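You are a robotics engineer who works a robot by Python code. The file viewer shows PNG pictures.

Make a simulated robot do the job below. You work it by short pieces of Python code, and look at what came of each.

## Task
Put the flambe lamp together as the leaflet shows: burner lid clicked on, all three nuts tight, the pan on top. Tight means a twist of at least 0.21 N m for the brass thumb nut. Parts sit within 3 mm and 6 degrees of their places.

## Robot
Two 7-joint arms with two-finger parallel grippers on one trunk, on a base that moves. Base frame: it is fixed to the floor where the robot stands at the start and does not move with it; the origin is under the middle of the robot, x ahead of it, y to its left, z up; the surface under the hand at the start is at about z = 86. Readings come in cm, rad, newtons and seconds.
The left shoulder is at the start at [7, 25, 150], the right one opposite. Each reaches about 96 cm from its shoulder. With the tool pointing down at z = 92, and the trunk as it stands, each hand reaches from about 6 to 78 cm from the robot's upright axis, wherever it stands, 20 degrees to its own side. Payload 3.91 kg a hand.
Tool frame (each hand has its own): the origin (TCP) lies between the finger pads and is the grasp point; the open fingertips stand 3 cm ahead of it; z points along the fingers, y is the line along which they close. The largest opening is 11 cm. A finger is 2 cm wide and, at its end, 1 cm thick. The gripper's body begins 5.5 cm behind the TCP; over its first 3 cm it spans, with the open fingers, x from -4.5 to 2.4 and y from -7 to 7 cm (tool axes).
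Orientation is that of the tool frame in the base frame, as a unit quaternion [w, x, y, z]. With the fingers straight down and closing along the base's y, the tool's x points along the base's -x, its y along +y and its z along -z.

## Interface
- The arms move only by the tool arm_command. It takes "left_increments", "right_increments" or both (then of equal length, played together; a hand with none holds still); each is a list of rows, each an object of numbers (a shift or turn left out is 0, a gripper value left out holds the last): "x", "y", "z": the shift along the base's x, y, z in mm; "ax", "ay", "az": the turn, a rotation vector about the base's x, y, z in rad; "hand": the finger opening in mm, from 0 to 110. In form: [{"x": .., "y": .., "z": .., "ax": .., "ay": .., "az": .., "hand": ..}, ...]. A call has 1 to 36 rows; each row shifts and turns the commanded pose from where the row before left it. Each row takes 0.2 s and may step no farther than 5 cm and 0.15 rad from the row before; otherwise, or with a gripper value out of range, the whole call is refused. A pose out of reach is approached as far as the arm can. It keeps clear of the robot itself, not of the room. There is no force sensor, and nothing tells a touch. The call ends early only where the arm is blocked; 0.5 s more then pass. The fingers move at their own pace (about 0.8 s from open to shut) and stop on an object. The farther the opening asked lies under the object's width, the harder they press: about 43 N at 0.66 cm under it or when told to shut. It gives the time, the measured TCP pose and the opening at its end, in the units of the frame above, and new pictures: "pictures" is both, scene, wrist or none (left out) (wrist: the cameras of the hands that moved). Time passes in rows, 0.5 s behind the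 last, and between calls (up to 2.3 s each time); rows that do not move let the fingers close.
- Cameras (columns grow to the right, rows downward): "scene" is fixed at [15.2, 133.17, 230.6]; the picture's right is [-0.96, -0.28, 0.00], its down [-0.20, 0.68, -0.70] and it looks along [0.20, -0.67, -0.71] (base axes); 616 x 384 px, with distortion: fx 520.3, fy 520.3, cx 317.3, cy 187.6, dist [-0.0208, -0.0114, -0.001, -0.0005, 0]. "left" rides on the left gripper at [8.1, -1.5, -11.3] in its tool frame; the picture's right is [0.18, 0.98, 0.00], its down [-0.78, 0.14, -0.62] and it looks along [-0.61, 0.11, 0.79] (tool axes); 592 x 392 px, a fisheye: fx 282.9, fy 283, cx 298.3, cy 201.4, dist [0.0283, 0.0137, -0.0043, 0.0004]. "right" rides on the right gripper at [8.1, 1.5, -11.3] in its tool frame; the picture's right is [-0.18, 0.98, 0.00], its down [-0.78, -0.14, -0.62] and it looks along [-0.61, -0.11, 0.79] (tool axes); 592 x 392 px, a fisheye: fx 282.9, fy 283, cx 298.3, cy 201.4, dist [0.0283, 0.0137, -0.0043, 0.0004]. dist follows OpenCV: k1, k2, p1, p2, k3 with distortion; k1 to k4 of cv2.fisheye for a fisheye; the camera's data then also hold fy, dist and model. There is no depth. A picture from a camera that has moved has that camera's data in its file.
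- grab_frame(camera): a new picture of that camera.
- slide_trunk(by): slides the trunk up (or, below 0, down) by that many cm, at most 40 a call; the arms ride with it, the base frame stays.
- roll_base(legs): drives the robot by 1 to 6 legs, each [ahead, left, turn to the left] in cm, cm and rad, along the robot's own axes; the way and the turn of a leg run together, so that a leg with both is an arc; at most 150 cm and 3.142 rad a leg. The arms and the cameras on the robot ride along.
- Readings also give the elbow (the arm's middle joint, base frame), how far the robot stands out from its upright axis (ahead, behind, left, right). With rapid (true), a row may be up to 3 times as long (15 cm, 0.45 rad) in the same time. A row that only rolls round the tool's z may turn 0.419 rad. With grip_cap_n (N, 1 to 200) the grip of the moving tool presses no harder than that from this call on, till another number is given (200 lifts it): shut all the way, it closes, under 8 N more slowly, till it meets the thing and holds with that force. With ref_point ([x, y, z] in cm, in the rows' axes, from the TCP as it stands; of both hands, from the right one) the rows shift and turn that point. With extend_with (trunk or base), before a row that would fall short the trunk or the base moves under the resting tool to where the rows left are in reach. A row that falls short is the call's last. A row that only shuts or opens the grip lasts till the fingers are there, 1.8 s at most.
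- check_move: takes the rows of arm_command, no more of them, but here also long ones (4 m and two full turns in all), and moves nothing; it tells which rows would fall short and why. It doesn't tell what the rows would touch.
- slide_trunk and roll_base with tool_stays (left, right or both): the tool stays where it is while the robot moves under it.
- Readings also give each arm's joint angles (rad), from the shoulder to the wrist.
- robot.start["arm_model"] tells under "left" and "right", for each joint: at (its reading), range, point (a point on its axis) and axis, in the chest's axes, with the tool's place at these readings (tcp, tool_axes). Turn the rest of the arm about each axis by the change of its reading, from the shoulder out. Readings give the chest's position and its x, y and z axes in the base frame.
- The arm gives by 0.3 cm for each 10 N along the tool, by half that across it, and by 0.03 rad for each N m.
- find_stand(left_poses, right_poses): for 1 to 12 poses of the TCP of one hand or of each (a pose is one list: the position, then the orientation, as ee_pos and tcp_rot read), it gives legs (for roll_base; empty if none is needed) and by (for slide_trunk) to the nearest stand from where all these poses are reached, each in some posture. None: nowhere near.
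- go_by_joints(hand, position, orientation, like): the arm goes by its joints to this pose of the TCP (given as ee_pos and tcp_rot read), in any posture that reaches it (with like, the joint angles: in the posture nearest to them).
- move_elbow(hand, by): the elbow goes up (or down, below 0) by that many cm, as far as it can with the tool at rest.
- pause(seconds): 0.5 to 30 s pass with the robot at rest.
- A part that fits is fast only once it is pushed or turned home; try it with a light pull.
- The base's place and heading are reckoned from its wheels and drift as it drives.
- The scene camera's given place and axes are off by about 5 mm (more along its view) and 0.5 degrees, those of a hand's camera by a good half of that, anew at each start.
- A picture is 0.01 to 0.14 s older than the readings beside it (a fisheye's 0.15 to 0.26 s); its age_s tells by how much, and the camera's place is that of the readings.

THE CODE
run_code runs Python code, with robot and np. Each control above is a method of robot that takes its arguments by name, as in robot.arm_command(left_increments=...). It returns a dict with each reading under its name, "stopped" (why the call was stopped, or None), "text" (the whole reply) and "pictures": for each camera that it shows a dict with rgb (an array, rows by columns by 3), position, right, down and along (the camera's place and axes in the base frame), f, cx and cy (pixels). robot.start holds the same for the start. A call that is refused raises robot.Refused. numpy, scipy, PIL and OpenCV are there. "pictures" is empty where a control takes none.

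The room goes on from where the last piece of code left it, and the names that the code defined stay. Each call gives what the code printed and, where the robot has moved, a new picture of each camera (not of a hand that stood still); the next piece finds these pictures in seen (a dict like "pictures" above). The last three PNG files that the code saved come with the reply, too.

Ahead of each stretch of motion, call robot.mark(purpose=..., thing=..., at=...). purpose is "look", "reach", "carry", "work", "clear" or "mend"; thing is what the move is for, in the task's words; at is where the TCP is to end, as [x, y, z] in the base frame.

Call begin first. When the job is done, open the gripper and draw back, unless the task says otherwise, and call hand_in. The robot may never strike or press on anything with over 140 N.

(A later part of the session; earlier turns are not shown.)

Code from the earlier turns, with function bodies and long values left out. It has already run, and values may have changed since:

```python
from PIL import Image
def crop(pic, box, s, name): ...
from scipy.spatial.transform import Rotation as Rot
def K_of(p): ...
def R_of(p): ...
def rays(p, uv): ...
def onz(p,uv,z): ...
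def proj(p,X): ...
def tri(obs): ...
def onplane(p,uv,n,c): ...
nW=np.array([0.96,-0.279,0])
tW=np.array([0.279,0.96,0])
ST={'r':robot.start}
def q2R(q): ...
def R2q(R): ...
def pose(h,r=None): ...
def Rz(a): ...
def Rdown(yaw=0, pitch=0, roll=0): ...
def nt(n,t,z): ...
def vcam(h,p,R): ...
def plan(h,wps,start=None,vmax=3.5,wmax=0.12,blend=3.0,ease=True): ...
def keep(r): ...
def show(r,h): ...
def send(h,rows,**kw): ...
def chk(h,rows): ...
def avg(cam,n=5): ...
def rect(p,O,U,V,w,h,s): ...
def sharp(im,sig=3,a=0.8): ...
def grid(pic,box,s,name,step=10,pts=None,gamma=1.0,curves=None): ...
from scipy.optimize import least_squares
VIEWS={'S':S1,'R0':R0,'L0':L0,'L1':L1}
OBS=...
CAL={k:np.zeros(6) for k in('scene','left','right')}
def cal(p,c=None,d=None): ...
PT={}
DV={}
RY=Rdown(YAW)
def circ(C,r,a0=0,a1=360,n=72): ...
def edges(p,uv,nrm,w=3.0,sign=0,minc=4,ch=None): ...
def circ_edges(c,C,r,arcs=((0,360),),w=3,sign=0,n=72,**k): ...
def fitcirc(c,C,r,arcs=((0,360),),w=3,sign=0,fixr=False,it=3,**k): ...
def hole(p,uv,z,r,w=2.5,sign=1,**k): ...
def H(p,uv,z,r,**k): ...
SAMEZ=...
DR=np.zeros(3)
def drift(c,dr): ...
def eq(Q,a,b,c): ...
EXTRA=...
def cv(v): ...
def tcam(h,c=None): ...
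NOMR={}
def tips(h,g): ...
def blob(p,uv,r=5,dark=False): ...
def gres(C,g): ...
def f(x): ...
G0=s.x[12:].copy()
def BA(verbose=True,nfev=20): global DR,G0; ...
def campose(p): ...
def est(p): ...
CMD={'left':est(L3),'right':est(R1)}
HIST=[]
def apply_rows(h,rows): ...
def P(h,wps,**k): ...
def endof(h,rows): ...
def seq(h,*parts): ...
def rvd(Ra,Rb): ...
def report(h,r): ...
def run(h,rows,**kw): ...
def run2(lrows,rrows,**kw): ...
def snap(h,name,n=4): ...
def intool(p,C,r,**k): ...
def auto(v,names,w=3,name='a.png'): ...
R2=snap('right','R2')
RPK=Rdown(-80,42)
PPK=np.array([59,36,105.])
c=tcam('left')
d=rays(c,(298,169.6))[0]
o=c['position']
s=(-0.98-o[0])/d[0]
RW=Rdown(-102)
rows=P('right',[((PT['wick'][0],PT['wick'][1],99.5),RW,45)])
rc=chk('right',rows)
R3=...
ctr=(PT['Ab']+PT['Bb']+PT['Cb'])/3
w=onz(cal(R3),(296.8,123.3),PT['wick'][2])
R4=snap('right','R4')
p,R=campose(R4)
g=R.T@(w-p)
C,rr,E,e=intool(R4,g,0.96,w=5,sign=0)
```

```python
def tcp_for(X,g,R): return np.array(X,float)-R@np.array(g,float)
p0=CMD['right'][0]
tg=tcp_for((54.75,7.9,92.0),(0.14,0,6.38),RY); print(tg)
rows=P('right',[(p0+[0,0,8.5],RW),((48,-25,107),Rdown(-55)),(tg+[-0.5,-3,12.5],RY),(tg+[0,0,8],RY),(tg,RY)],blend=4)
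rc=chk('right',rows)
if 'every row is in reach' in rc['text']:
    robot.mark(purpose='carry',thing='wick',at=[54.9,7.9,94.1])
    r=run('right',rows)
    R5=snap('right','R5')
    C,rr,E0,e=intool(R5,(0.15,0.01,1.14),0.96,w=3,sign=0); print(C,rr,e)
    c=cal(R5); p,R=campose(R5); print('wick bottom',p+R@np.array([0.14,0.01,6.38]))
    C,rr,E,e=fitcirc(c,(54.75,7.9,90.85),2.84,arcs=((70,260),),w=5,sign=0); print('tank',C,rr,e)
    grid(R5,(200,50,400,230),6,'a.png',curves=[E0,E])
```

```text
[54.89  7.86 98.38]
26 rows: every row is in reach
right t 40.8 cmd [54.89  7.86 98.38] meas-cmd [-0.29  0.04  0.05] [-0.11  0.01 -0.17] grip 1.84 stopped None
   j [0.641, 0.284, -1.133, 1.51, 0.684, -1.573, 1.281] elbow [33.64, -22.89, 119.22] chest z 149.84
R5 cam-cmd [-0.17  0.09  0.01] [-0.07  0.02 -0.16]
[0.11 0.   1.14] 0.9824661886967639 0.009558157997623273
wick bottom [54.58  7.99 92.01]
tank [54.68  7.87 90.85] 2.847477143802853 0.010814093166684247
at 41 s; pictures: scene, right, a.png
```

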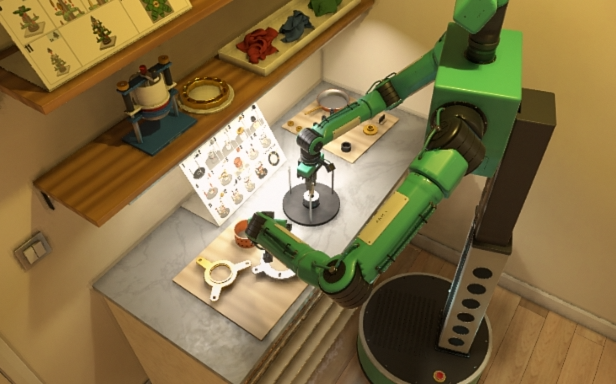

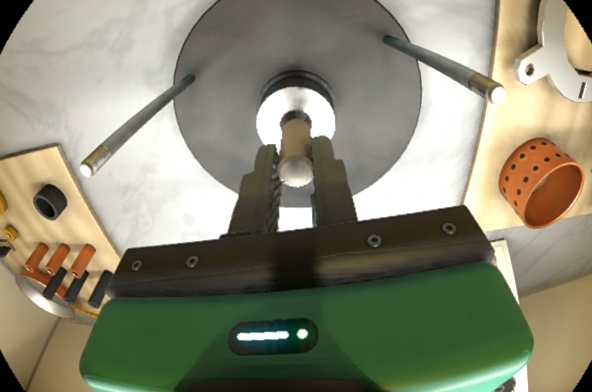

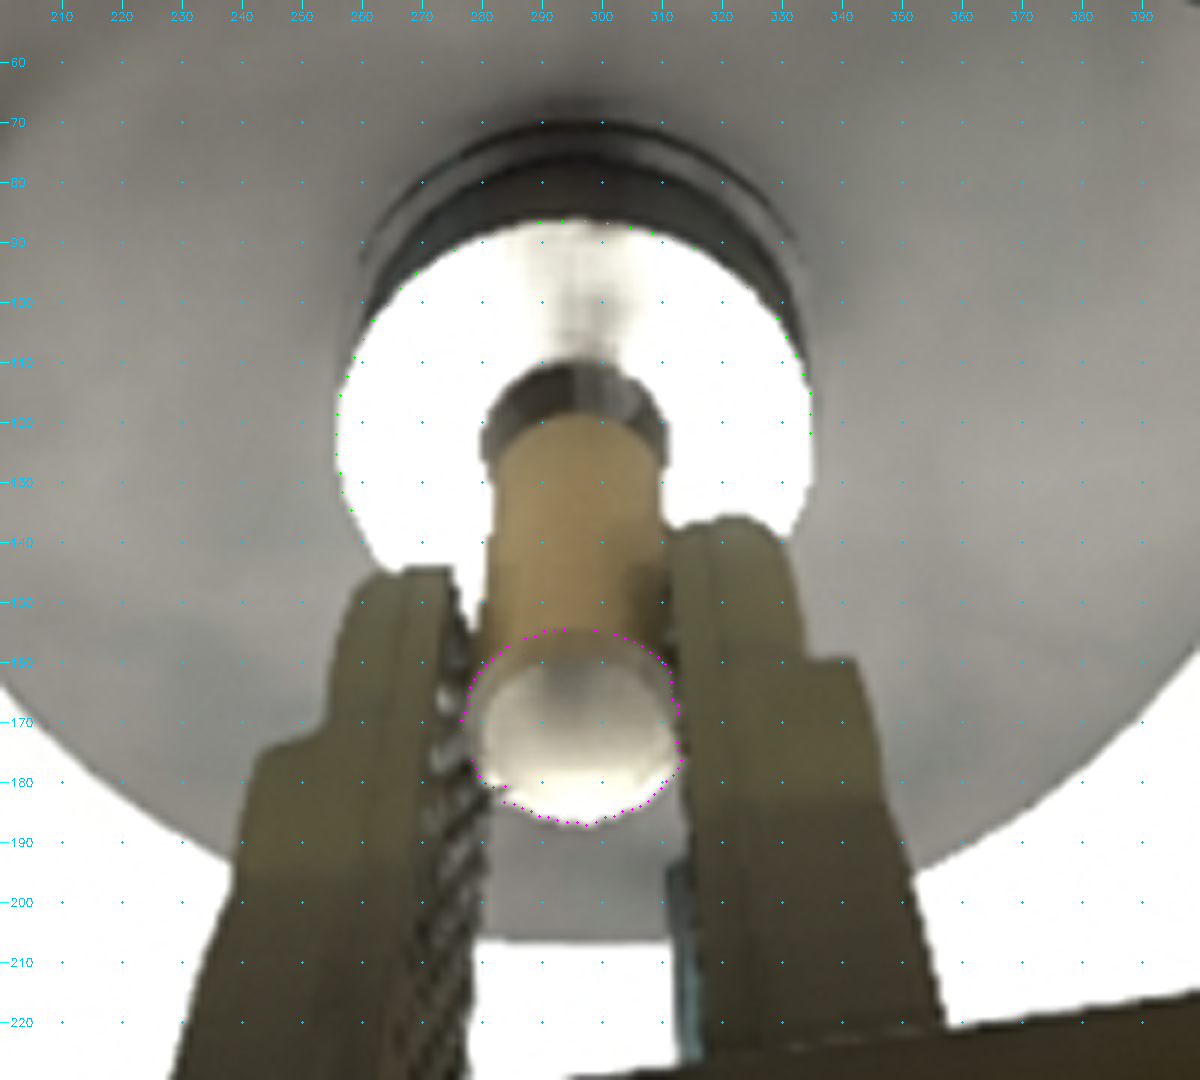

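```python
o5=auto('R5',['At','Ct','th3'],w=3,name=None)
p0=CMD['right'][0]+[0.10,-0.12,0]
r=run('right',P('right',[(p0+[0,0,-0.6],RY),(np.r_[p0[:2],94.2],RY)],vmax=1.0,blend=0))
R6=snap('right','R6')
C,rr,E0,e=intool(R6,(0.13,0.01,1.14),0.96,w=3,sign=0); print(C,rr,e)
c=cal(R6); p,R=campose(R6); print('wick bottom',p+R@np.array([0.14,0.01,6.38]))
C,rr,E,e=fitcirc(c,(54.75,7.9,90.85),2.84,arcs=((80,250),),w=5,sign=0); print('tank',C,rr,e)
a=grid(R6,(220,80,380,230),5,None,curves=[E0,E]); b=grid(avg('left'),(195,90,275,165),10,None)
Image.fromarray(np.concatenate([a,b],1)).save('a.png')
a=grid(R5,(165,55,215,105),12,None,step=5); b=grid(R5,(365,15,415,65),12,None,step=5)
Image.fromarray(np.concatenate([a,b],1)).save('b.png')
```

```text
At ok [498.21  95.01] shift [-0.02  0.05] r 0.316 e 0.006 66
Ct ok [ 85.01 170.5 ] shift [-0.02 -0.04] r 0.313 e 0.009 72
th3 ok [529.27  69.4 ] shift [-0.1   0.04] r 0.507 e 0.021 64
right t 42.4 cmd [54.99  7.74 94.2 ] meas-cmd [-0.21 -0.    0.2 ] [-0.11  0.01 -0.17] grip 1.84 stopped None
   j [0.609, 0.264, -1.145, 1.412, 0.654, -1.484, 1.243] elbow [33.02, -22.04, 118.17] chest z 149.85
R6 cam-cmd [-0.18 -0.01  0.11] [-0.07 -0.03 -0.11]
[ 0.18 -0.01  1.14] 0.9227055729882419 0.020274336806486937
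wick bottom [54.68  7.77 87.93]
tank [54.72  7.82 90.85] 2.822646772533597 0.007036565723997024
at 42 s; pictures: scene, right, a.png, b.png
```

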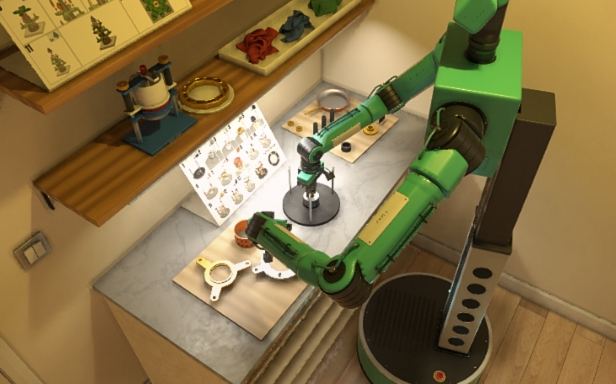

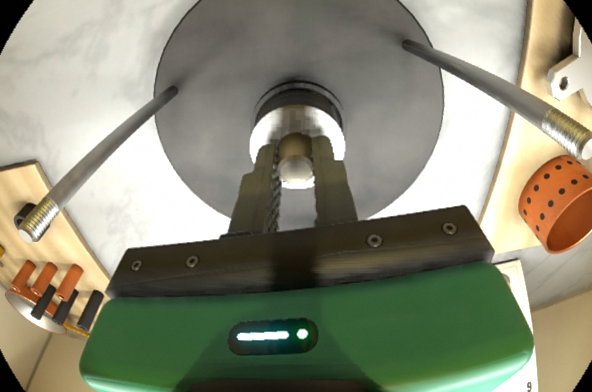

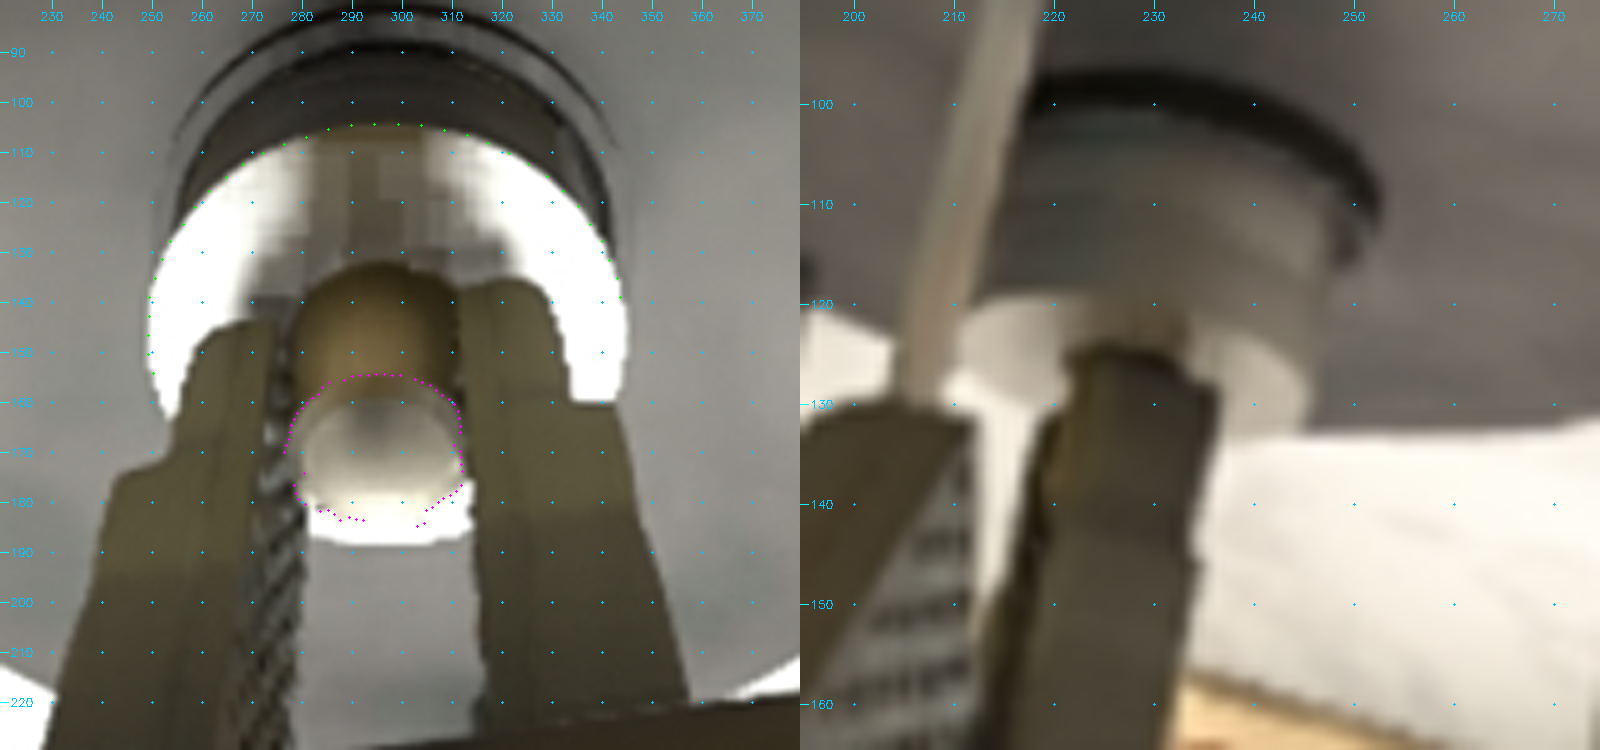

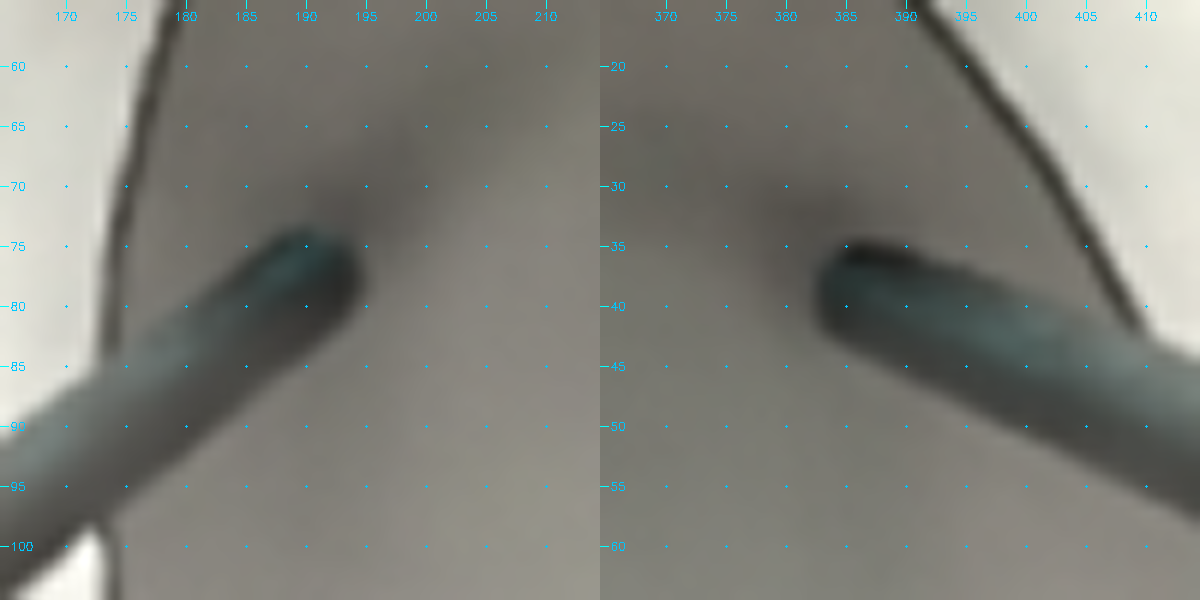

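```python
OBS['R5']=dict(o5); OBS['R5'].update(Cb=(190.0,78.2),Ab=(386.8,39.0))
p0=CMD['right'][0]
robot.mark(purpose='clear',thing='wick',at=[p0[0],p0[1],105])
rows=seq('right',[{'hand':34}],([(np.r_[p0[:2],108],RY),((46,-22,107),RY,46),((42.5,-39.4,96.5),RY)],dict(blend=4)))
robot.mark(purpose='reach',thing='burner lid',at=[42.4,-39.4,90.9])
r=run('right',rows)
R7=snap('right','R7')
o7=auto('R7',['lid','nut3','cu1','cu2','cu3','bk3','bk2','bk1'],w=3,name='b.png')
grid(R7,(220,50,380,190),7,'a.png')
grid(avg('left'),(195,90,275,165),10,'c.png')
```

```text
time: 46.8
left_ee_pos: [59.14, 36.26, 105.04]
left_tcp_rot: [0.278, 0.598, 0.716, -0.23]
left_gripper_width: 9.98
left_joint angles: [0.773, 0.949, -1.258, 1.585, 1.813, -0.775, -1.154]
left_elbow: [27.56, 67.88, 132.57]
right_ee_pos: [44.64, -28.34, 103.08]
right_tcp_rot: [0.001, 0.131, 0.991, 0.0]
right_gripper_width: 4.56
right_joint angles: [0.302, 1.171, -0.852, 1.951, 0.993, -1.265, 0.963]
right_elbow: [16.29, -49.74, 134.42]
right joints allow a turn about the tool's z of: [3.316, -4.014]
trunk travel left (down, up): [-93.4, 0.6]
robot x, y, heading: [2.81, 11.68, 0.003]
stands out: [62.8, 29.0, 64.6, 69.3]
chest position: [3.39, 11.75, 149.84]
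chest axes: [[1.0, 0.0005, -0.0043], [-0.0005, 1.0, -0.0019], [0.0043, 0.0019, 1.0]]
stopped in row 19 (right hand): the arm was blocked; the commanded pose is now the measured one
right t 46.8 cmd [ 44.64 -28.34 103.08] meas-cmd [0. 0. 0.] [0. 0. 0.] grip 4.56 stopped stopped in row 19 (right hand): the arm was blocked; the commanded pose is now the measured one
   j [0.302, 1.171, -0.852, 1.951, 0.993, -1.265, 0.963] elbow [16.29, -49.74, 134.42] chest z 149.84
R7 cam-cmd [-0.05 -0.   -0.08] [-0.12 -0.   -0.1 ]
lid ok [187.86 126.21] shift [-0.12 -0.1 ] r 1.117 e 0.011 72
nut3 ok [195.62 182.21] shift [-0.17 -0.08] r 0.447 e 0.015 72
cu1 BAD [352.9  218.25] shift [-0.46 -0.  ] r 0.290 e 0.012 51
cu2 ok [299.76 222.76] shift [-0.17 -0.08] r 0.445 e 0.008 72
cu3 BAD [246.62 225.37] shift [-0.16 -0.19] r 0.602 e 0.023 51
numpy/_core/fromnumeric.py:3860: RuntimeWarning: Mean of empty slice.
  return _methods._mean(a, axis=axis, dtype=dtype,
numpy/_core/_methods.py:144: RuntimeWarning: invalid value encountered in scalar divide
  ret = ret.dtype.type(ret / rcount)
bk3 BAD [256.6  267.47] shift [0. 0.] r 0.460 e nan 0
bk2 BAD [311.35 293.02] shift [ 5.85 -1.57] r 6.383 e 0.176 12
bk1 BAD [298.14 457.66] shift [ 987.34 -474.82] r 1095.820 e nan 0
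at 47 s; pictures: scene, right, b.png, a.png, c.png
```

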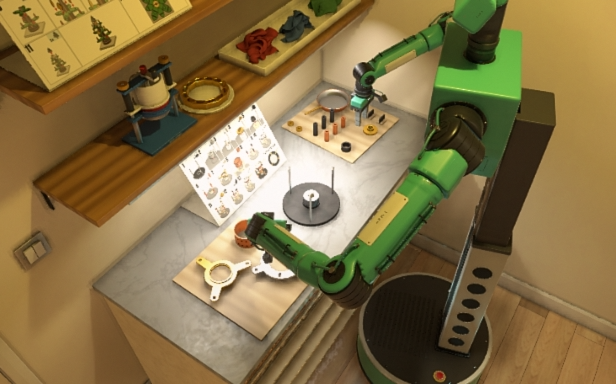

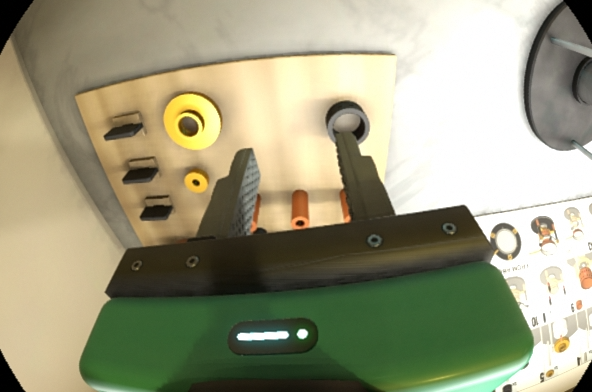

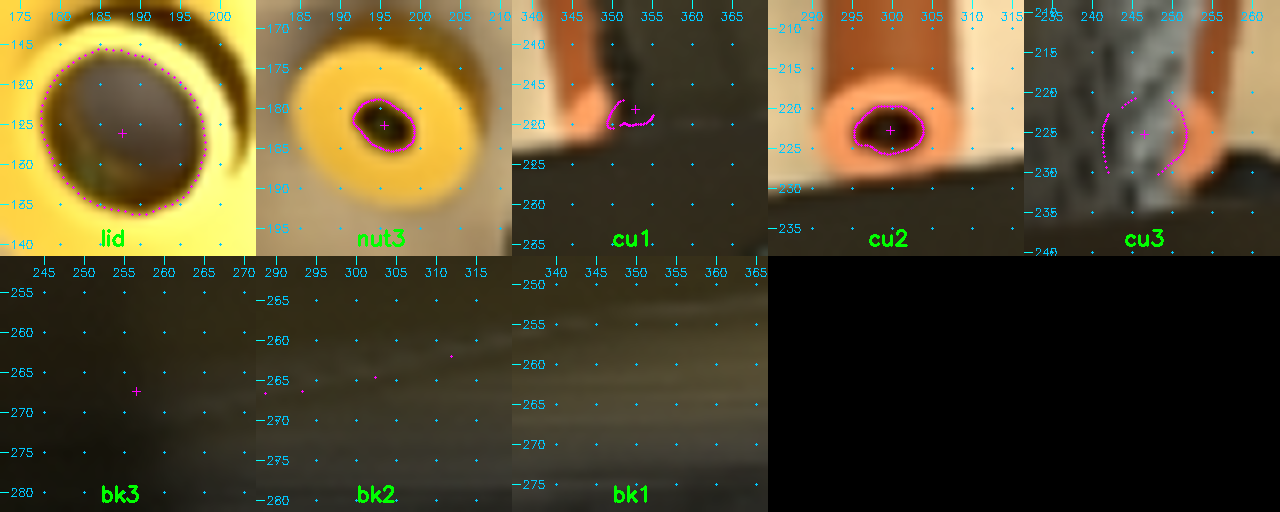

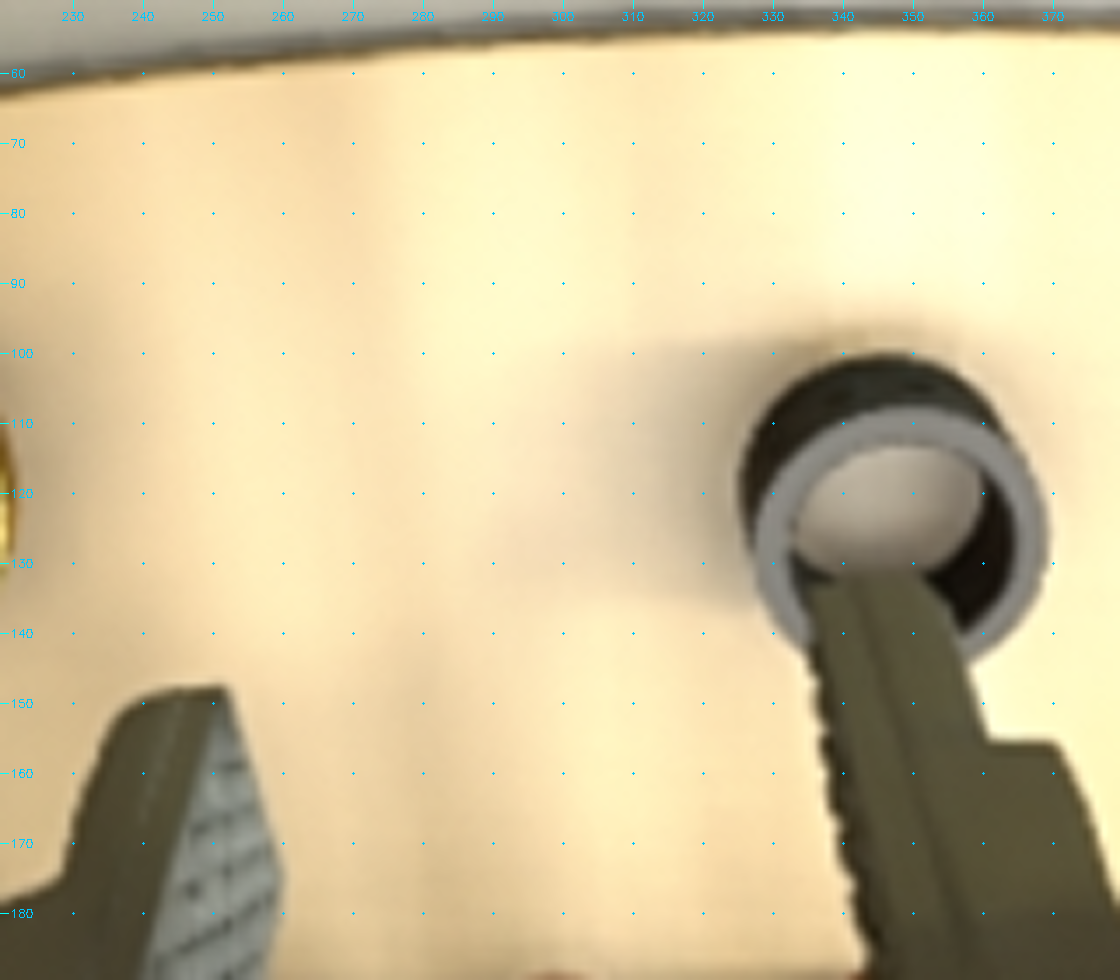

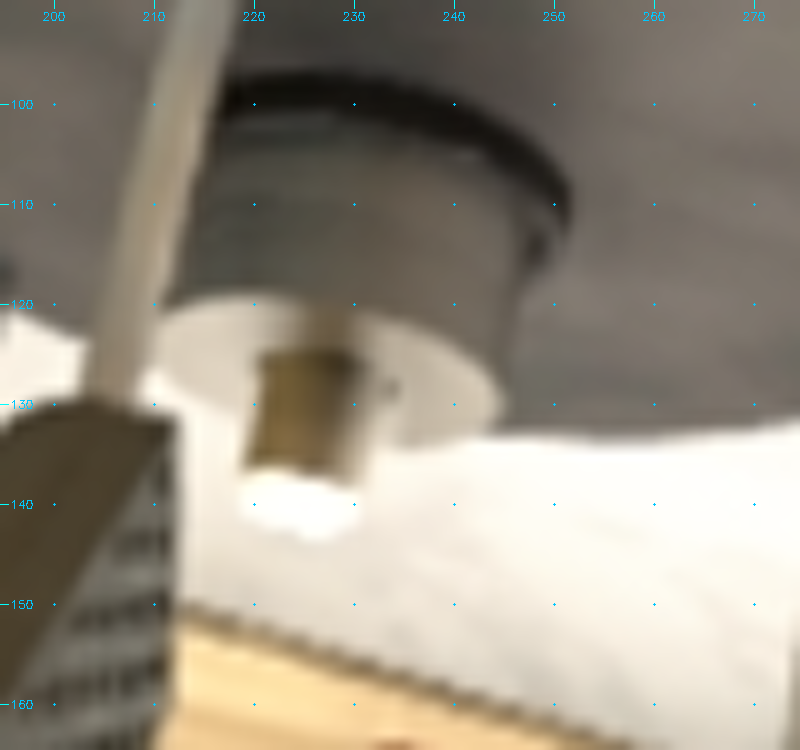

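```python
AM=robot.start['arm_model']
def fk(h,q):
    m=AM[h]; T=np.eye(3); t=np.zeros(3); pts=[];axs=[]
    for i in range(7):
        a=T@np.array(m['axis'][i]); a/=np.linalg.norm(a); p=T@np.array(m['point'][i])+t; pts.append(p); axs.append(a)
        Ri=Rot.from_rotvec(a*(q[i]-m['at'][i])).as_matrix(); T=Ri@T; t=Ri@(t-p)+p
    tcp=T@np.array(m['tcp'])+t; u,s,vt=np.linalg.svd(np.array(m['tool_axes']).T)
    return tcp,T@(u@vt),np.array(pts),np.array(axs)
def chest(r=None):
    r=r or ST['r']; u,s,vt=np.linalg.svd(np.array(r['chest axes']).T); return np.array(r['chest position']),u@vt
def jac(h,q,L=1.0):
    tcp,R,pts,axs=fk(h,q); return np.r_[np.cross(axs,tcp-pts).T/100,axs.T],tcp,R,pts
def ikstep(h,q,p,R,ch,W=None,null=None,its=3):
    cp,cR=ch; pl=cR.T@(p-cp); Rl=cR.T@R; W=np.ones(7) if W is None else W
    for i in range(its):
        J,tcp,Rc,pts=jac(h,q); e=np.r_[(pl-tcp)/100,Rot.from_matrix(Rl@Rc.T).as_rotvec()]
        Jp=(J*W).T@np.linalg.inv((J*W)@J.T+1e-6*np.eye(6)); dq=Jp@e
        if null is not None and i==0: dq=dq+(np.eye(7)-Jp@J)@null(q)
        q=q+dq
    return q
def elbow(h,q,ch): return ch[0]+ch[1]@fk(h,q)[2][3]
def simrows(h,q,start,rows,ch,sub=2,**k):
    p,R=start; out=[]; q=np.array(q,float)
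    for w in rows:
        d=np.array([w.get('x',0),w.get('y',0),w.get('z',0)])/10; a=np.array([w.get('ax',0),w.get('ay',0),w.get('az',0)])
        for s in range(sub):
            p=p+d/sub; R=Rot.from_rotvec(a/sub).as_matrix()@R; q=ikstep(h,q,p,R,ch,**k)
        out.append(q)
    return out
ch=chest(); q=ST['r']['right_joint angles']; tcp,R,pts,axs=fk('right',q); print(ch[0]+ch[1]@tcp,pose('right')[0],elbow('right',q,ch),ST['r']['right_elbow'])
# replay the right arm's moves so far
def replay(h,q0,st,wps,**k): return plan(h,wps,start=st,**k)
R1j=[0.171,0.559,0.003,1.873,0.609,-1.993,0.171]
MOV=[]
MOV.append((R1j,R2['cmd'],plan('right',[(R3['cmd'][0],RW)],start=R2['cmd']),R3['j']))
MOV.append((R3['j'],R3['cmd'],plan('right',[(R4['cmd'][0],RW)],start=R3['cmd'],vmax=2.2),R4['j']))
p0=R4['cmd'][0]; tg=R5['cmd'][0]
MOV.append((R4['j'],R4['cmd'],plan('right',[(p0+[0,0,8.5],RW),((48,-25,107),Rdown(-55)),(tg+[-0.5,-3,12.5],RY),(tg+[0,0,8],RY),(tg,RY)],start=R4['cmd'],blend=4),R5['j']))
MOV.append((R5['j'],R5['cmd'],plan('right',[(R6['cmd'][0],RY)],start=R5['cmd'],vmax=1),R6['j']))
p0=R6['cmd'][0]
MOV.append((R6['j'],R6['cmd'],plan('right',[(np.r_[p0[:2],108],RY),((46,-22,107),RY),(CMD['right'][0],RY)],start=R6['cmd'],blend=4),R7['j']))
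for q0,st,rw,q1 in MOV:
    qs=simrows('right',q0,st,rw,ch); print(len(rw),'pinv',qs[-1],'real',np.array(q1),'elbow',elbow('right',qs[-1],ch),elbow('right',q1,ch))
print(np.mean(AM['right']['range'],1))
```

```text
[ 44.29 -28.29 103.19] [ 44.64 -28.34 103.08] [ 16.25 -49.46 134.22] [16.29, -49.74, 134.42]
17 pinv [ 0.16  0.45  0.62  1.32  0.27 -1.71  1.11] real [ 0.04  0.61  0.42  1.34  0.52 -1.64  1.3 ] elbow [ 17.01 -31.76 115.16] [ 13.11 -36.7  117.67]
5 pinv [ 0.08  0.57  0.38  1.15  0.5  -1.48  1.25] real [ 0.07  0.58  0.38  1.17  0.51 -1.49  1.26] elbow [ 14.57 -35.57 117.05] [ 13.96 -35.74 117.09]
26 pinv [ 0.4   0.1  -0.73  1.49  0.34 -1.72  0.98] real [ 0.64  0.28 -1.13  1.51  0.68 -1.57  1.28] elbow [ 26.75 -15.97 113.67] [ 33.86 -22.7  119.24]
6 pinv [ 0.62  0.26 -1.15  1.39  0.67 -1.47  1.23] real [ 0.61  0.26 -1.15  1.41  0.65 -1.48  1.24] elbow [ 33.23 -21.79 118.49] [ 32.96 -21.91 118.33]
17 pinv [ 0.31  1.16 -0.85  1.94  1.   -1.27  0.95] real [ 0.3   1.17 -0.85  1.95  0.99 -1.26  0.96] elbow [ 16.48 -49.3  133.95] [ 16.25 -49.46 134.22]
[0.91 1.08 0.   1.27 0.   0.   0.  ]
at 47 s; pictures: none, as the robot has not moved
```

```python
def worst(W,S):
    d=W-S; L=np.linalg.norm(d); a=(L*L+40.06**2-37.05**2)/(2*L)
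    if a>40: return L,np.nan
    hh=np.sqrt(40.06**2-a*a); u=d/L; return L,tW@(S+a*u)-hh*np.sqrt(1-(tW@u)**2)
for dz in (0,-15):
    S_=np.array([9.9+3.2,-13.2+11.6,150+dz])
    print(dz,[(n,[tuple(np.round(worst(np.r_[x,z+19],S_),1).tolist()) for z in (91,105)]) for n,x in dict(lid=(42.3,-39.4),sup=(42,-50),cu1=(58.6,-28.2),nut2=(76.3,-33.7),pan=(62.5,-52)).items()])
qs=simrows('right',ST['r']['right_joint angles'],CMD['right'],[{'x':-3.2,'y':-11.6}]*10,ch)
print([round(float(tW@elbow('right',q,ch)+1.2*(i+1)),1) for i,q in enumerate(qs)])
robot.mark(purpose='mend',thing='right elbow clear of the wall',at=list(CMD['right'][0]))
r=keep(robot.roll_base(legs=[[3.2,11.6,0]],tool_stays='both'))
report('left',r); report('right',r); print(r['robot x, y, heading'],r['chest axes'],'elbow t',tW@r['right_elbow'])
R8=snap('right','R8'); L12=snap('left','L12')
o8=auto('R8',['lid','nut3','cu2'],w=3,name=None); auto('L12',['th3'],name=None)
```

```text
0 [('lid', [(62.3, -33.0), (54.4, -36.4)]), ('sup', [(69.1, -32.2), (62.1, -36.2)]), ('cu1', [(66.2, -24.0), (58.8, -29.1)]), ('nut2', [(81.4, nan), (75.5, -12.4)]), ('pan', [(81.1, nan), (75.2, -23.4)])]
-15 [('lid', [(53.9, -36.6), (49.0, -37.6)]), ('sup', [(61.7, -36.3), (57.4, -37.5)]), ('cu1', [(58.3, -29.3), (53.8, -31.6)]), ('nut2', [(75.2, -13.2), (71.7, -18.7)]), ('pan', [(74.9, -24.1), (71.4, -28.7)])]
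[-42.1, -41.4, -40.7, -40.0, -39.2, -38.3, -37.5, -36.6, -35.6, -34.7]
left t 49.9 cmd [ 59.  36. 105.] meas-cmd [-0.14  0.08  0.05] [-0.18 -0.2   0.15] grip 9.98 stopped None
   j [0.803, 0.819, -1.361, 1.726, 1.489, -0.675, -0.752] elbow [33.53, 76.22, 130.51] chest z 149.93
right t 49.9 cmd [ 44.64 -28.34 103.08] meas-cmd [-0.24 -0.2  -0.09] [0.24 0.08 0.  ] grip 4.56 stopped None
   j [0.176, 1.407, -0.829, 1.852, 1.185, -1.009, 0.74] elbow [15.67, -41.09, 142.13] chest z 149.93
[5.53, 23.39, 0.001] [[1.0, 0.0, -0.0029], [0.0, 1.0, 0.0009], [0.0029, -0.0009, 1.0]] elbow t -35.07447
R8 cam-cmd [-0.28 -0.2  -0.01] [ 0.26 -0.   -0.01]
L12 cam-cmd [-0.05 -0.04  0.04] [-0.08 -0.12  0.15]
lid ok [188.23 127.12] shift [-0.23 -0.22] r 1.124 e 0.011 72
nut3 ok [195.92 183.43] shift [-0.22 -0.22] r 0.441 e 0.012 72
cu2 ok [300.56 223.95] shift [-0.16 -0.19] r 0.441 e 0.016 72
th3 ok [281.78  39.99] shift [-0.04 -0.33] r 0.450 e 0.020 72
at 50 s; pictures: scene, right
```

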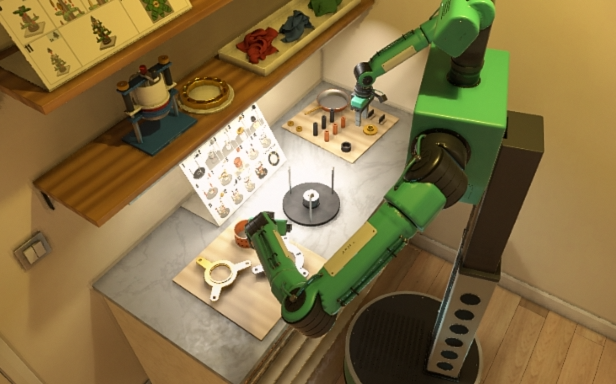

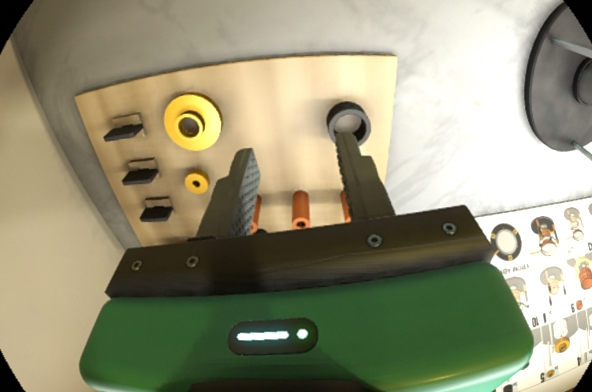

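```python
for v in VIEWS:
    if v not in('S','R8','L12'): VIEWS[v]['ep']=0 if VIEWS[v].get('old') else 1
DRS={0:DR.copy()+[-.2,-.2,0],1:np.array([-.2,-.2,0.])}
for n in PT: PT[n]=PT[n]+[-.2,-.2,0]
def cv(v):
    c=cal(VIEWS[v],None,DV.get(v)); return drift(c,DRS[VIEWS[v]['ep']]) if 'ep' in VIEWS[v] else c
def BA(verbose=True,nfev=15):
    global G0
    names=sorted({n for o in OBS.values() for n in o if sum(n in oo for oo in OBS.values())>=2})
    for n in names:
        if n not in PT: PT[n]=tri([(cv(v),o[n]) for v,o in OBS.items() if n in o])[0]
    hv=[v for v in OBS if 'hand' in VIEWS[v]]; ck=list(CAL); ek=sorted(DRS); ne=3*len(ek)
    x0=np.r_[np.concatenate([CAL[k] for k in ck]),np.concatenate([DV.get(v,np.zeros(6)) for v in hv]),np.concatenate([PT[n] for n in names]),G0,np.concatenate([DRS[e] for e in ek])]
    def un(x):
        C={k:x[6*i:6*i+6] for i,k in enumerate(ck)}; D={v:x[18+6*i:24+6*i] for i,v in enumerate(hv)}
        Q=dict(zip(names,x[18+6*len(hv):-8-ne].reshape(-1,3))); return C,D,Q,x[-8-ne:-ne],dict(zip(ek,x[-ne:].reshape(-1,3)))
    cache={}
    def res(x,split=False):
        C,D,Q,g,dr=un(x); out=[]; det={}
        for v,o in OBS.items():
            ns=[n for n in o if n in Q]
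            if not ns: continue
            hk=VIEWS[v].get('hand','scene'); X=np.array([Q[n] for n in ns]); ep=VIEWS[v].get('ep')
            key=np.r_[C[hk],D.get(v,[]),X.ravel(),dr.get(ep,[])].tobytes()
            if (v,key) not in cache:
                c=cal(VIEWS[v],C[hk],D.get(v))
                if ep is not None: c=drift(c,dr[ep])
                cache[v,key]=proj(c,X)-np.array([o[n] for n in ns])
            e=cache[v,key]; det[v]=dict(zip(ns,e)); out.append(e.ravel()/(0.3 if v[0]=='S' else 0.35))
        for k in ck: out.append(C[k]/(np.r_[.5,.5,.8,.009,.009,.009] if k=='scene' else np.r_[.25,.25,.35,.005,.005,.005]))
        for v in hv: out.append(D[v]/np.r_[.06,.06,.06,.0015,.0015,.0015])
        for e in ek: out.append(dr[e]/[.5,.5,.008])
        key=np.r_[C['left'],C['right'],g].tobytes()
        if key not in cache: cache[key]=np.r_[gres(C,g),(g[4]-2.41)/0.04]
        out.append(cache[key])
        for gg in SAMEZ:
            z=np.array([Q[n][2] for n in gg if n in Q])
            if len(z)>1: out.append((z-z.mean())/0.02)
        out+= [np.atleast_1d(f(Q,C)) for f in EXTRA]
        return det if split else np.concatenate(out)
    s=least_squares(res,x0,loss='soft_l1',f_scale=2.0,x_scale='jac',max_nfev=nfev,ftol=1e-4); C,D,Q,G0,dr=un(s.x); CAL.update(C); PT.update(Q); DV.update(D); DRS.update(dr)
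    if verbose:
        for i,k in enumerate(ck): print(k,C[k][:3],np.degrees(C[k][3:]))
        print('drift',{e:(d[:2].round(2).tolist(),round(float(np.degrees(d[2])),2)) for e,d in dr.items()})
        for v,d in res(s.x,True).items():
            bad={n:e.round(1).tolist() for n,e in d.items() if np.abs(e).max()>0.9}
            if bad or v in list(OBS)[-3:]: print(v,bad,*((D[v][:3],np.degrees(D[v][3:])) if v in D else ''))
    return Q
def recentre(h,p,gain=0.5):
    e,Re=est(p); c,R=CMD[h]; CMD[h]=(c+gain*(e-c),Rot.from_rotvec(gain*0.6*Rot.from_matrix(Re@R.T).as_rotvec()).as_matrix()@R)
def safe(h,rows,verbose=True):
    """predicted elbow way, and reach"""
    ch=chest(); qs=simrows(h,ST['r'][h+'_joint angles'],(ch[0]+ch[1]@fk(h,ST['r'][h+'_joint angles'])[0],CMD[h][1]),rows,ch)
    E=np.array([elbow(h,q,ch) for q in qs]); W=np.array([ch[0]+ch[1]@fk(h,q)[2][5] for q in qs]); qs=np.array(qs); rg=np.array(AM[h]['range'])
    s=np.linspace(0,1,12)[:,None,None]; F=(E*(1-s)+W*s).reshape(-1,3)
    dn=np.maximum(63.0-F@nW,0); dz=np.maximum(130.5-F[:,2],0); shelf=np.hypot(dn,dz).min()
    mv=[w for w in rows if any(k in w and w[k]!=0 for k in('x','y','z','ax','ay','az'))]
    txt=' | '.join([robot.check_move(**{h+'_increments':merge(mv)})['text'][:400]])
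    if verbose: print('rows',len(rows),'elbow t min %.1f z %.0f..%.0f'%((E@tW).min(),E[:,2].min(),E[:,2].max()),'forearm axis to shelf %.1f'%shelf,'limit margin',np.minimum(qs-rg[:,0],rg[:,1]-qs).min(0),txt)
    return 'every row is in reach' in txt and (E@tW).min()>-39.5 and shelf>7
def merge(rows):
    rows=[{k:v for k,v in w.items() if k!='hand'} for w in rows]
    while len(rows)>36:
        out=[]
        for i in range(0,len(rows),2):
            g=rows[i:i+2]; Rm=Rot.identity()
            for w in g: Rm=Rot.from_rotvec([w.get('ax',0),w.get('ay',0),w.get('az',0)])*Rm
            a=Rm.as_rotvec(); out.append(dict(x=sum(w.get('x',0) for w in g),y=sum(w.get('y',0) for w in g),z=sum(w.get('z',0) for w in g),ax=a[0],ay=a[1],az=a[2]))
        rows=out
    return rows
OBS['R7']={k:o7[k] for k in('lid','nut3','cu2')}; OBS['R8']=dict(o8)
recentre('right',R8,0.8)
rows=P('right',[((42.1,-39.6,96.0),RY,46)])
if safe('right',rows):
    robot.mark(purpose='reach',thing='burner lid',at=[42.1,-39.6,90.9])
    r=run('right',rows)
    R9=snap('right','R9')
    OBS['R9']=auto('R9',['lid','nut3'],w=3,name=None)
    grid(R9,(220,50,380,190),7,'a.png')
    grid(R8,(150,80,240,160),12,'b.png')
```

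```text
rows 6 elbow t min -35.3 z 141..142 forearm axis to shelf 15.7 limit margin [1.25 1.15 1.7  0.69 1.5  1.02 2.29] every row is in reach
right t 52.0 cmd [ 42.1 -39.6  96. ] meas-cmd [-0.11  0.13 -0.01] [ 0.23 -0.03 -0.06] grip 4.56 stopped None
   j [0.093, 1.375, -0.857, 1.513, 1.358, -0.808, 0.387] elbow [14.96, -40.78, 140.9] chest z 149.93
R9 cam-cmd [-0.07  0.19 -0.21] [ 0.14 -0.03 -0.  ]
lid ok [297.42 126.62] shift [-0.17  0.26] r 1.130 e 0.008 72
nut3 ok [288.37 203.55] shift [-0.2   0.27] r 0.460 e 0.011 72
at 52 s; pictures: scene, right, a.png, b.png
```

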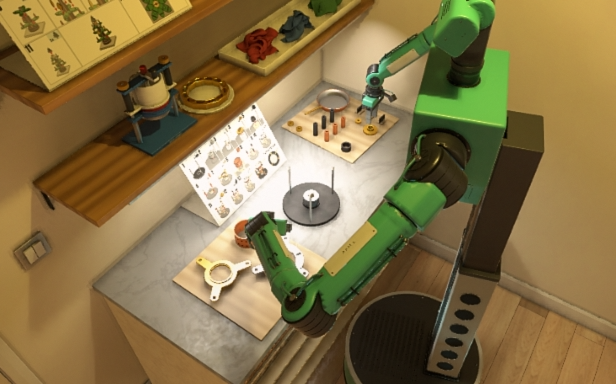

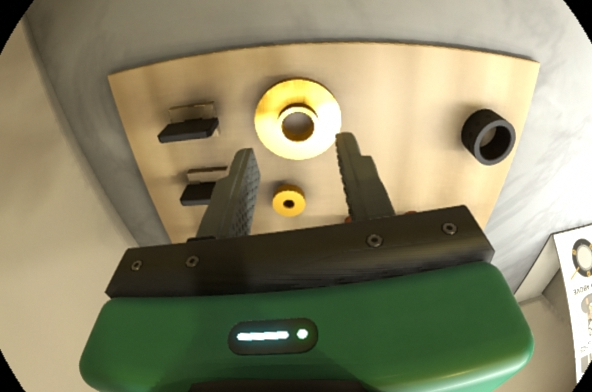

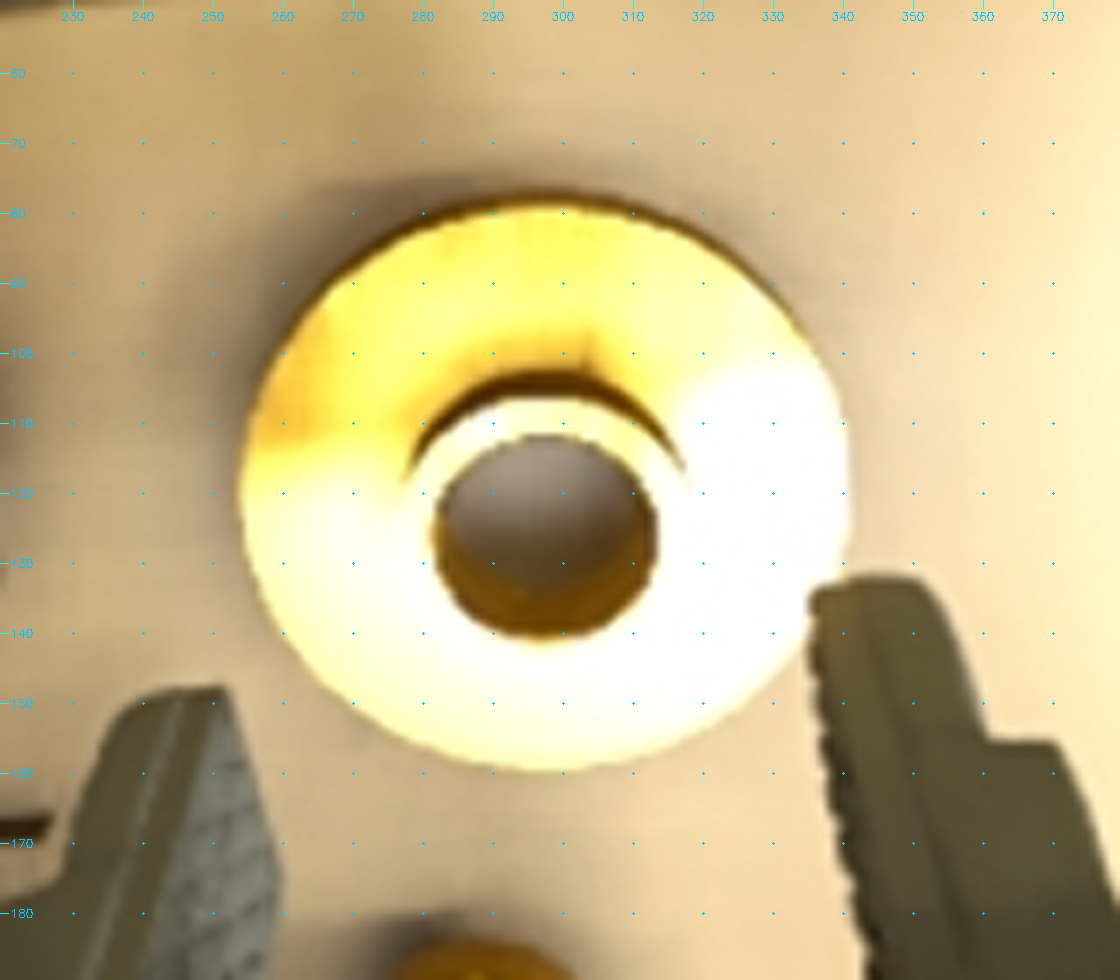

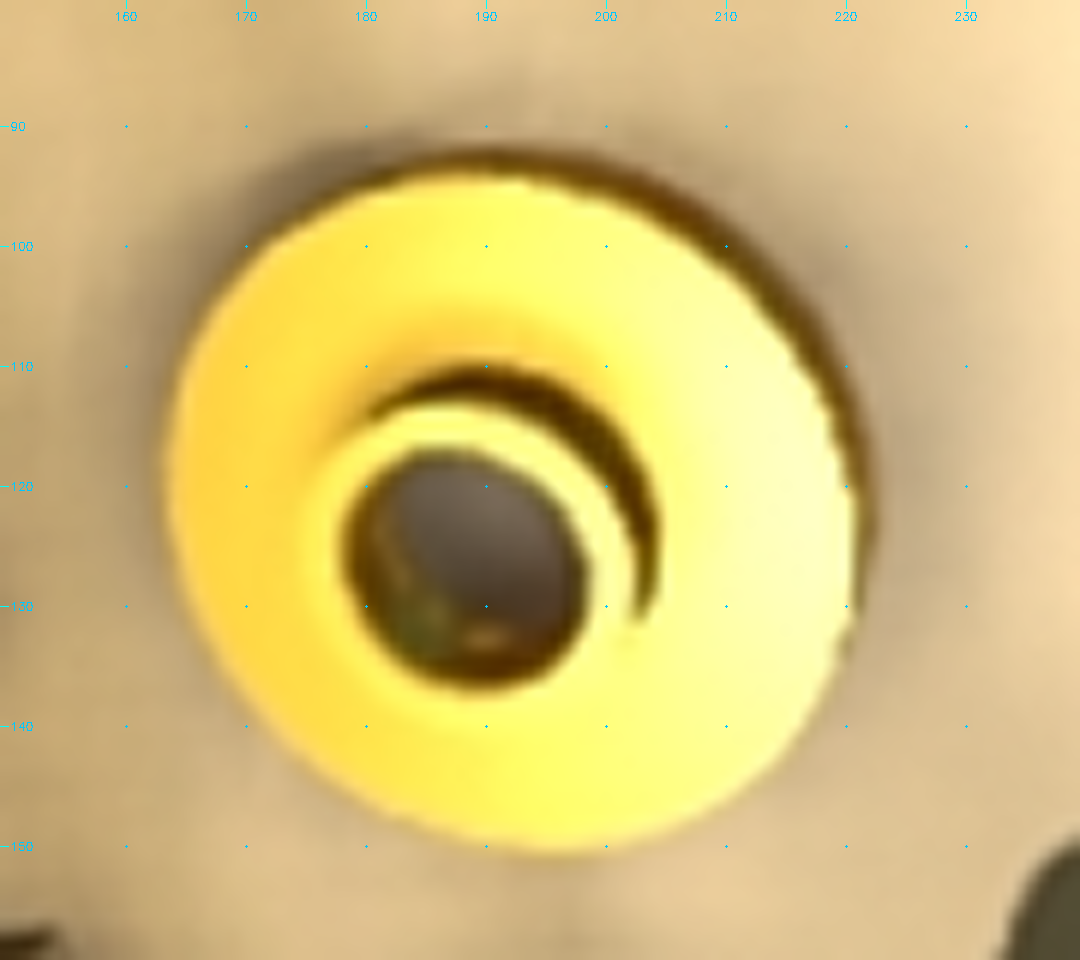

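```python
def fuse(p):
    if 'raw' in p: return p
    p['raw']=(np.array(p['position']),R_of(p)); b,Rb=campose(p); a,Ra=p['tcp']; h=p['hand']
    e=(a+b)/2; Re=Rot.from_matrix([Ra,Rb]).mean().as_matrix(); M=Re@NOMR[h]
    p.update(position=e+Re@np.array([8.1,-1.5 if h=='left' else 1.5,-11.3]),right=M[:,0],down=M[:,1],along=M[:,2]); p['tcp']=(e,Re); return p
for v,p in VIEWS.items():
    if 'hand' in p: fuse(p); DV.pop(v,None)
def snap(h,name,n=4):
    p=fuse(avg(h,n)); p['cmd']=CMD[h]; p['j']=ST['r'][h+'_joint angles']; VIEWS[name]=p; b,Rb=p['tcp']
    print(name,'est-cmd',b-CMD[h][0],rvd(Rb,CMD[h][1])); HIST.append(name); return p
OBS['R9'].update(rFR=(108.6,76.5),rFL=(538.8,62.8))
Q=BA(); ctr=(PT['Ab']+PT['Bb']+PT['Cb'])/3; print(ctr,PT['At'],PT['lid'],PT['rFR'])
for v in('R8','R9'):
    c=cv(v); C0,r0,_,e=fitcirc(c,PT['lid'],1.13,w=3,sign=1); print(v,'hole',C0,r0)
    for z in(87.5,87.8,88.1):
        C,rr,_,e=fitcirc(c,np.r_[C0[:2],z],3.2,w=3,sign=-1); print('  disc top',z,C[:2]-C0[:2],round(rr,3),round(e,3))
c=cv('R9')
def zof(c,uv,C,r):
    """height at which the ray meets the upright cylinder (near side)"""
    d=rays(c,uv)[0]; o=np.array(c['position'])-np.r_[C[:2],0]
    a=d[0]**2+d[1]**2; b=o[0]*d[0]+o[1]*d[1]; cc=o[0]**2+o[1]**2-r*r; D=np.sqrt(b*b-a*cc)
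    return [o[2]+d[2]*s for s in((-b-D)/a,(-b+D)/a)]
print('boss outer r',np.linalg.norm(onz(c,(297.8,105.9),C0[2])[:2]-C0[:2]),'boss foot',zof(c,(297.8,102.0),C0,1.52),'skirt foot',zof(c,(297.8,76.2),C0,3.22),'hole bottom',zof(c,(297,134),C0,1.13))
```

```text
scene [ 0.15 -0.47 -0.46] [-0.72 -0.11  0.38]
left [0.11 0.08 0.03] [-0.22 -0.2  -0.18]
right [0.07 0.25 0.2 ] [-0.29  0.11  0.01]
drift {0: ([-0.18, -0.07], -0.16), 1: ([-0.18, 0.04], -0.05)}
S {'lFR': [0.1, -1.2]}
L8 {'Ab': [0.5, 0.9]} [ 0.01 -0.04 -0.07] [-0.03 -0.03  0.02]
L11 {'cu1': [0.2, -1.4], 'bk1': [-0.8, 1.1]} [-0.03 -0.01 -0.02] [-0.02 -0.06 -0.01]
R7 {} [0.01 0.01 0.01] [ 0.01 -0.03  0.01]
R8 {} [-0.02  0.05 -0.03] [0.06 0.03 0.  ]
R9 {} [ 0.03 -0.05  0.06] [-0.04 -0.01 -0.02]
[54.56  7.87 87.27] [ 52.13  16.71 101.39] [ 42.12 -39.43  88.7 ] [ 31.53 -51.27  86.61]
R8 hole [ 42.14 -39.46  88.7 ] 1.1189847071609658
  disc top 87.5 [ 0.06 -0.11] 3.213 0.01
  disc top 87.8 [0.01 0.05] 3.177 0.01
  disc top 88.1 [-0.05  0.21] 3.141 0.01
R9 hole [ 42.11 -39.42  88.7 ] 1.1394620840355094
  disc top 87.5 [ 0.12 -0.04] 3.249 0.01
  disc top 87.8 [0.01 0.01] 3.2 0.01
  disc top 88.1 [-0.1   0.06] 3.15 0.01
boss outer r 1.5488910682661146 boss foot [np.float64(87.75766599719907), np.float64(78.53982801491355)] skirt foot [np.float64(86.94017450985059), np.float64(59.27081565815339)] hole bottom [np.float64(92.41237498659952), np.float64(87.49442303297282)]
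at 52 s; pictures: none, as the robot has not moved
```

```python
def vpose(v):
    """tool pose of a view as adjusted"""
    c=cv(v); h=VIEWS[v]['hand']; t=tcam(h); R=R_of(c)@R_of(t).T; return c['position']-R@t['position'],R
p,R=vpose('R9'); CMD['right']=(p,CMD['right'][1]); print(p)
robot.mark(purpose='reach',thing='burner lid',at=[42.11,-39.42,90.9])
r=run('right',seq('right',([((42.11,-39.42,90.88),RY,42)],dict(vmax=2.0)),[{'x':0},{'hand':0},{'x':0}]),grip_cap_n=7.5)
R10=snap('right','R10')
p,R=R10['tcp']; g=R.T@(np.array([42.11,-39.42,88.7])-p); print('expected',g)
C,rr,E,e=intool(R10,g,1.135,w=4,sign=1); print(C,rr,e)
C2,rr,E2,e=intool(R10,g+[0,0,.93],3.19,w=4,sign=0,arcs=((-60,60),(130,230))); print(C2,rr,e)
grid(R10,(220,80,380,220),7,'a.png',curves=[E,E2])
```

```text
[ 42.04 -39.5   95.95]
right t 55.2 cmd [ 42.11 -39.42  90.88] meas-cmd [-0.11  0.14  0.11] [ 0.23 -0.03 -0.06] grip 2.89 stopped None
   j [0.105, 1.255, -0.866, 1.382, 1.319, -0.794, 0.335] elbow [15.57, -39.45, 136.23] chest z 149.93
R10 est-cmd [0.01 0.07 0.1 ] [ 0.21 -0.06 -0.03]
expected [-0.01 -0.08  2.28]
[-0.13 -0.03  2.28] 1.173357021690842 0.009101885493498552
[-0.12 -0.02  3.21] 3.199305016734524 0.01099606998907543
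at 55 s; pictures: scene, right, a.png
```

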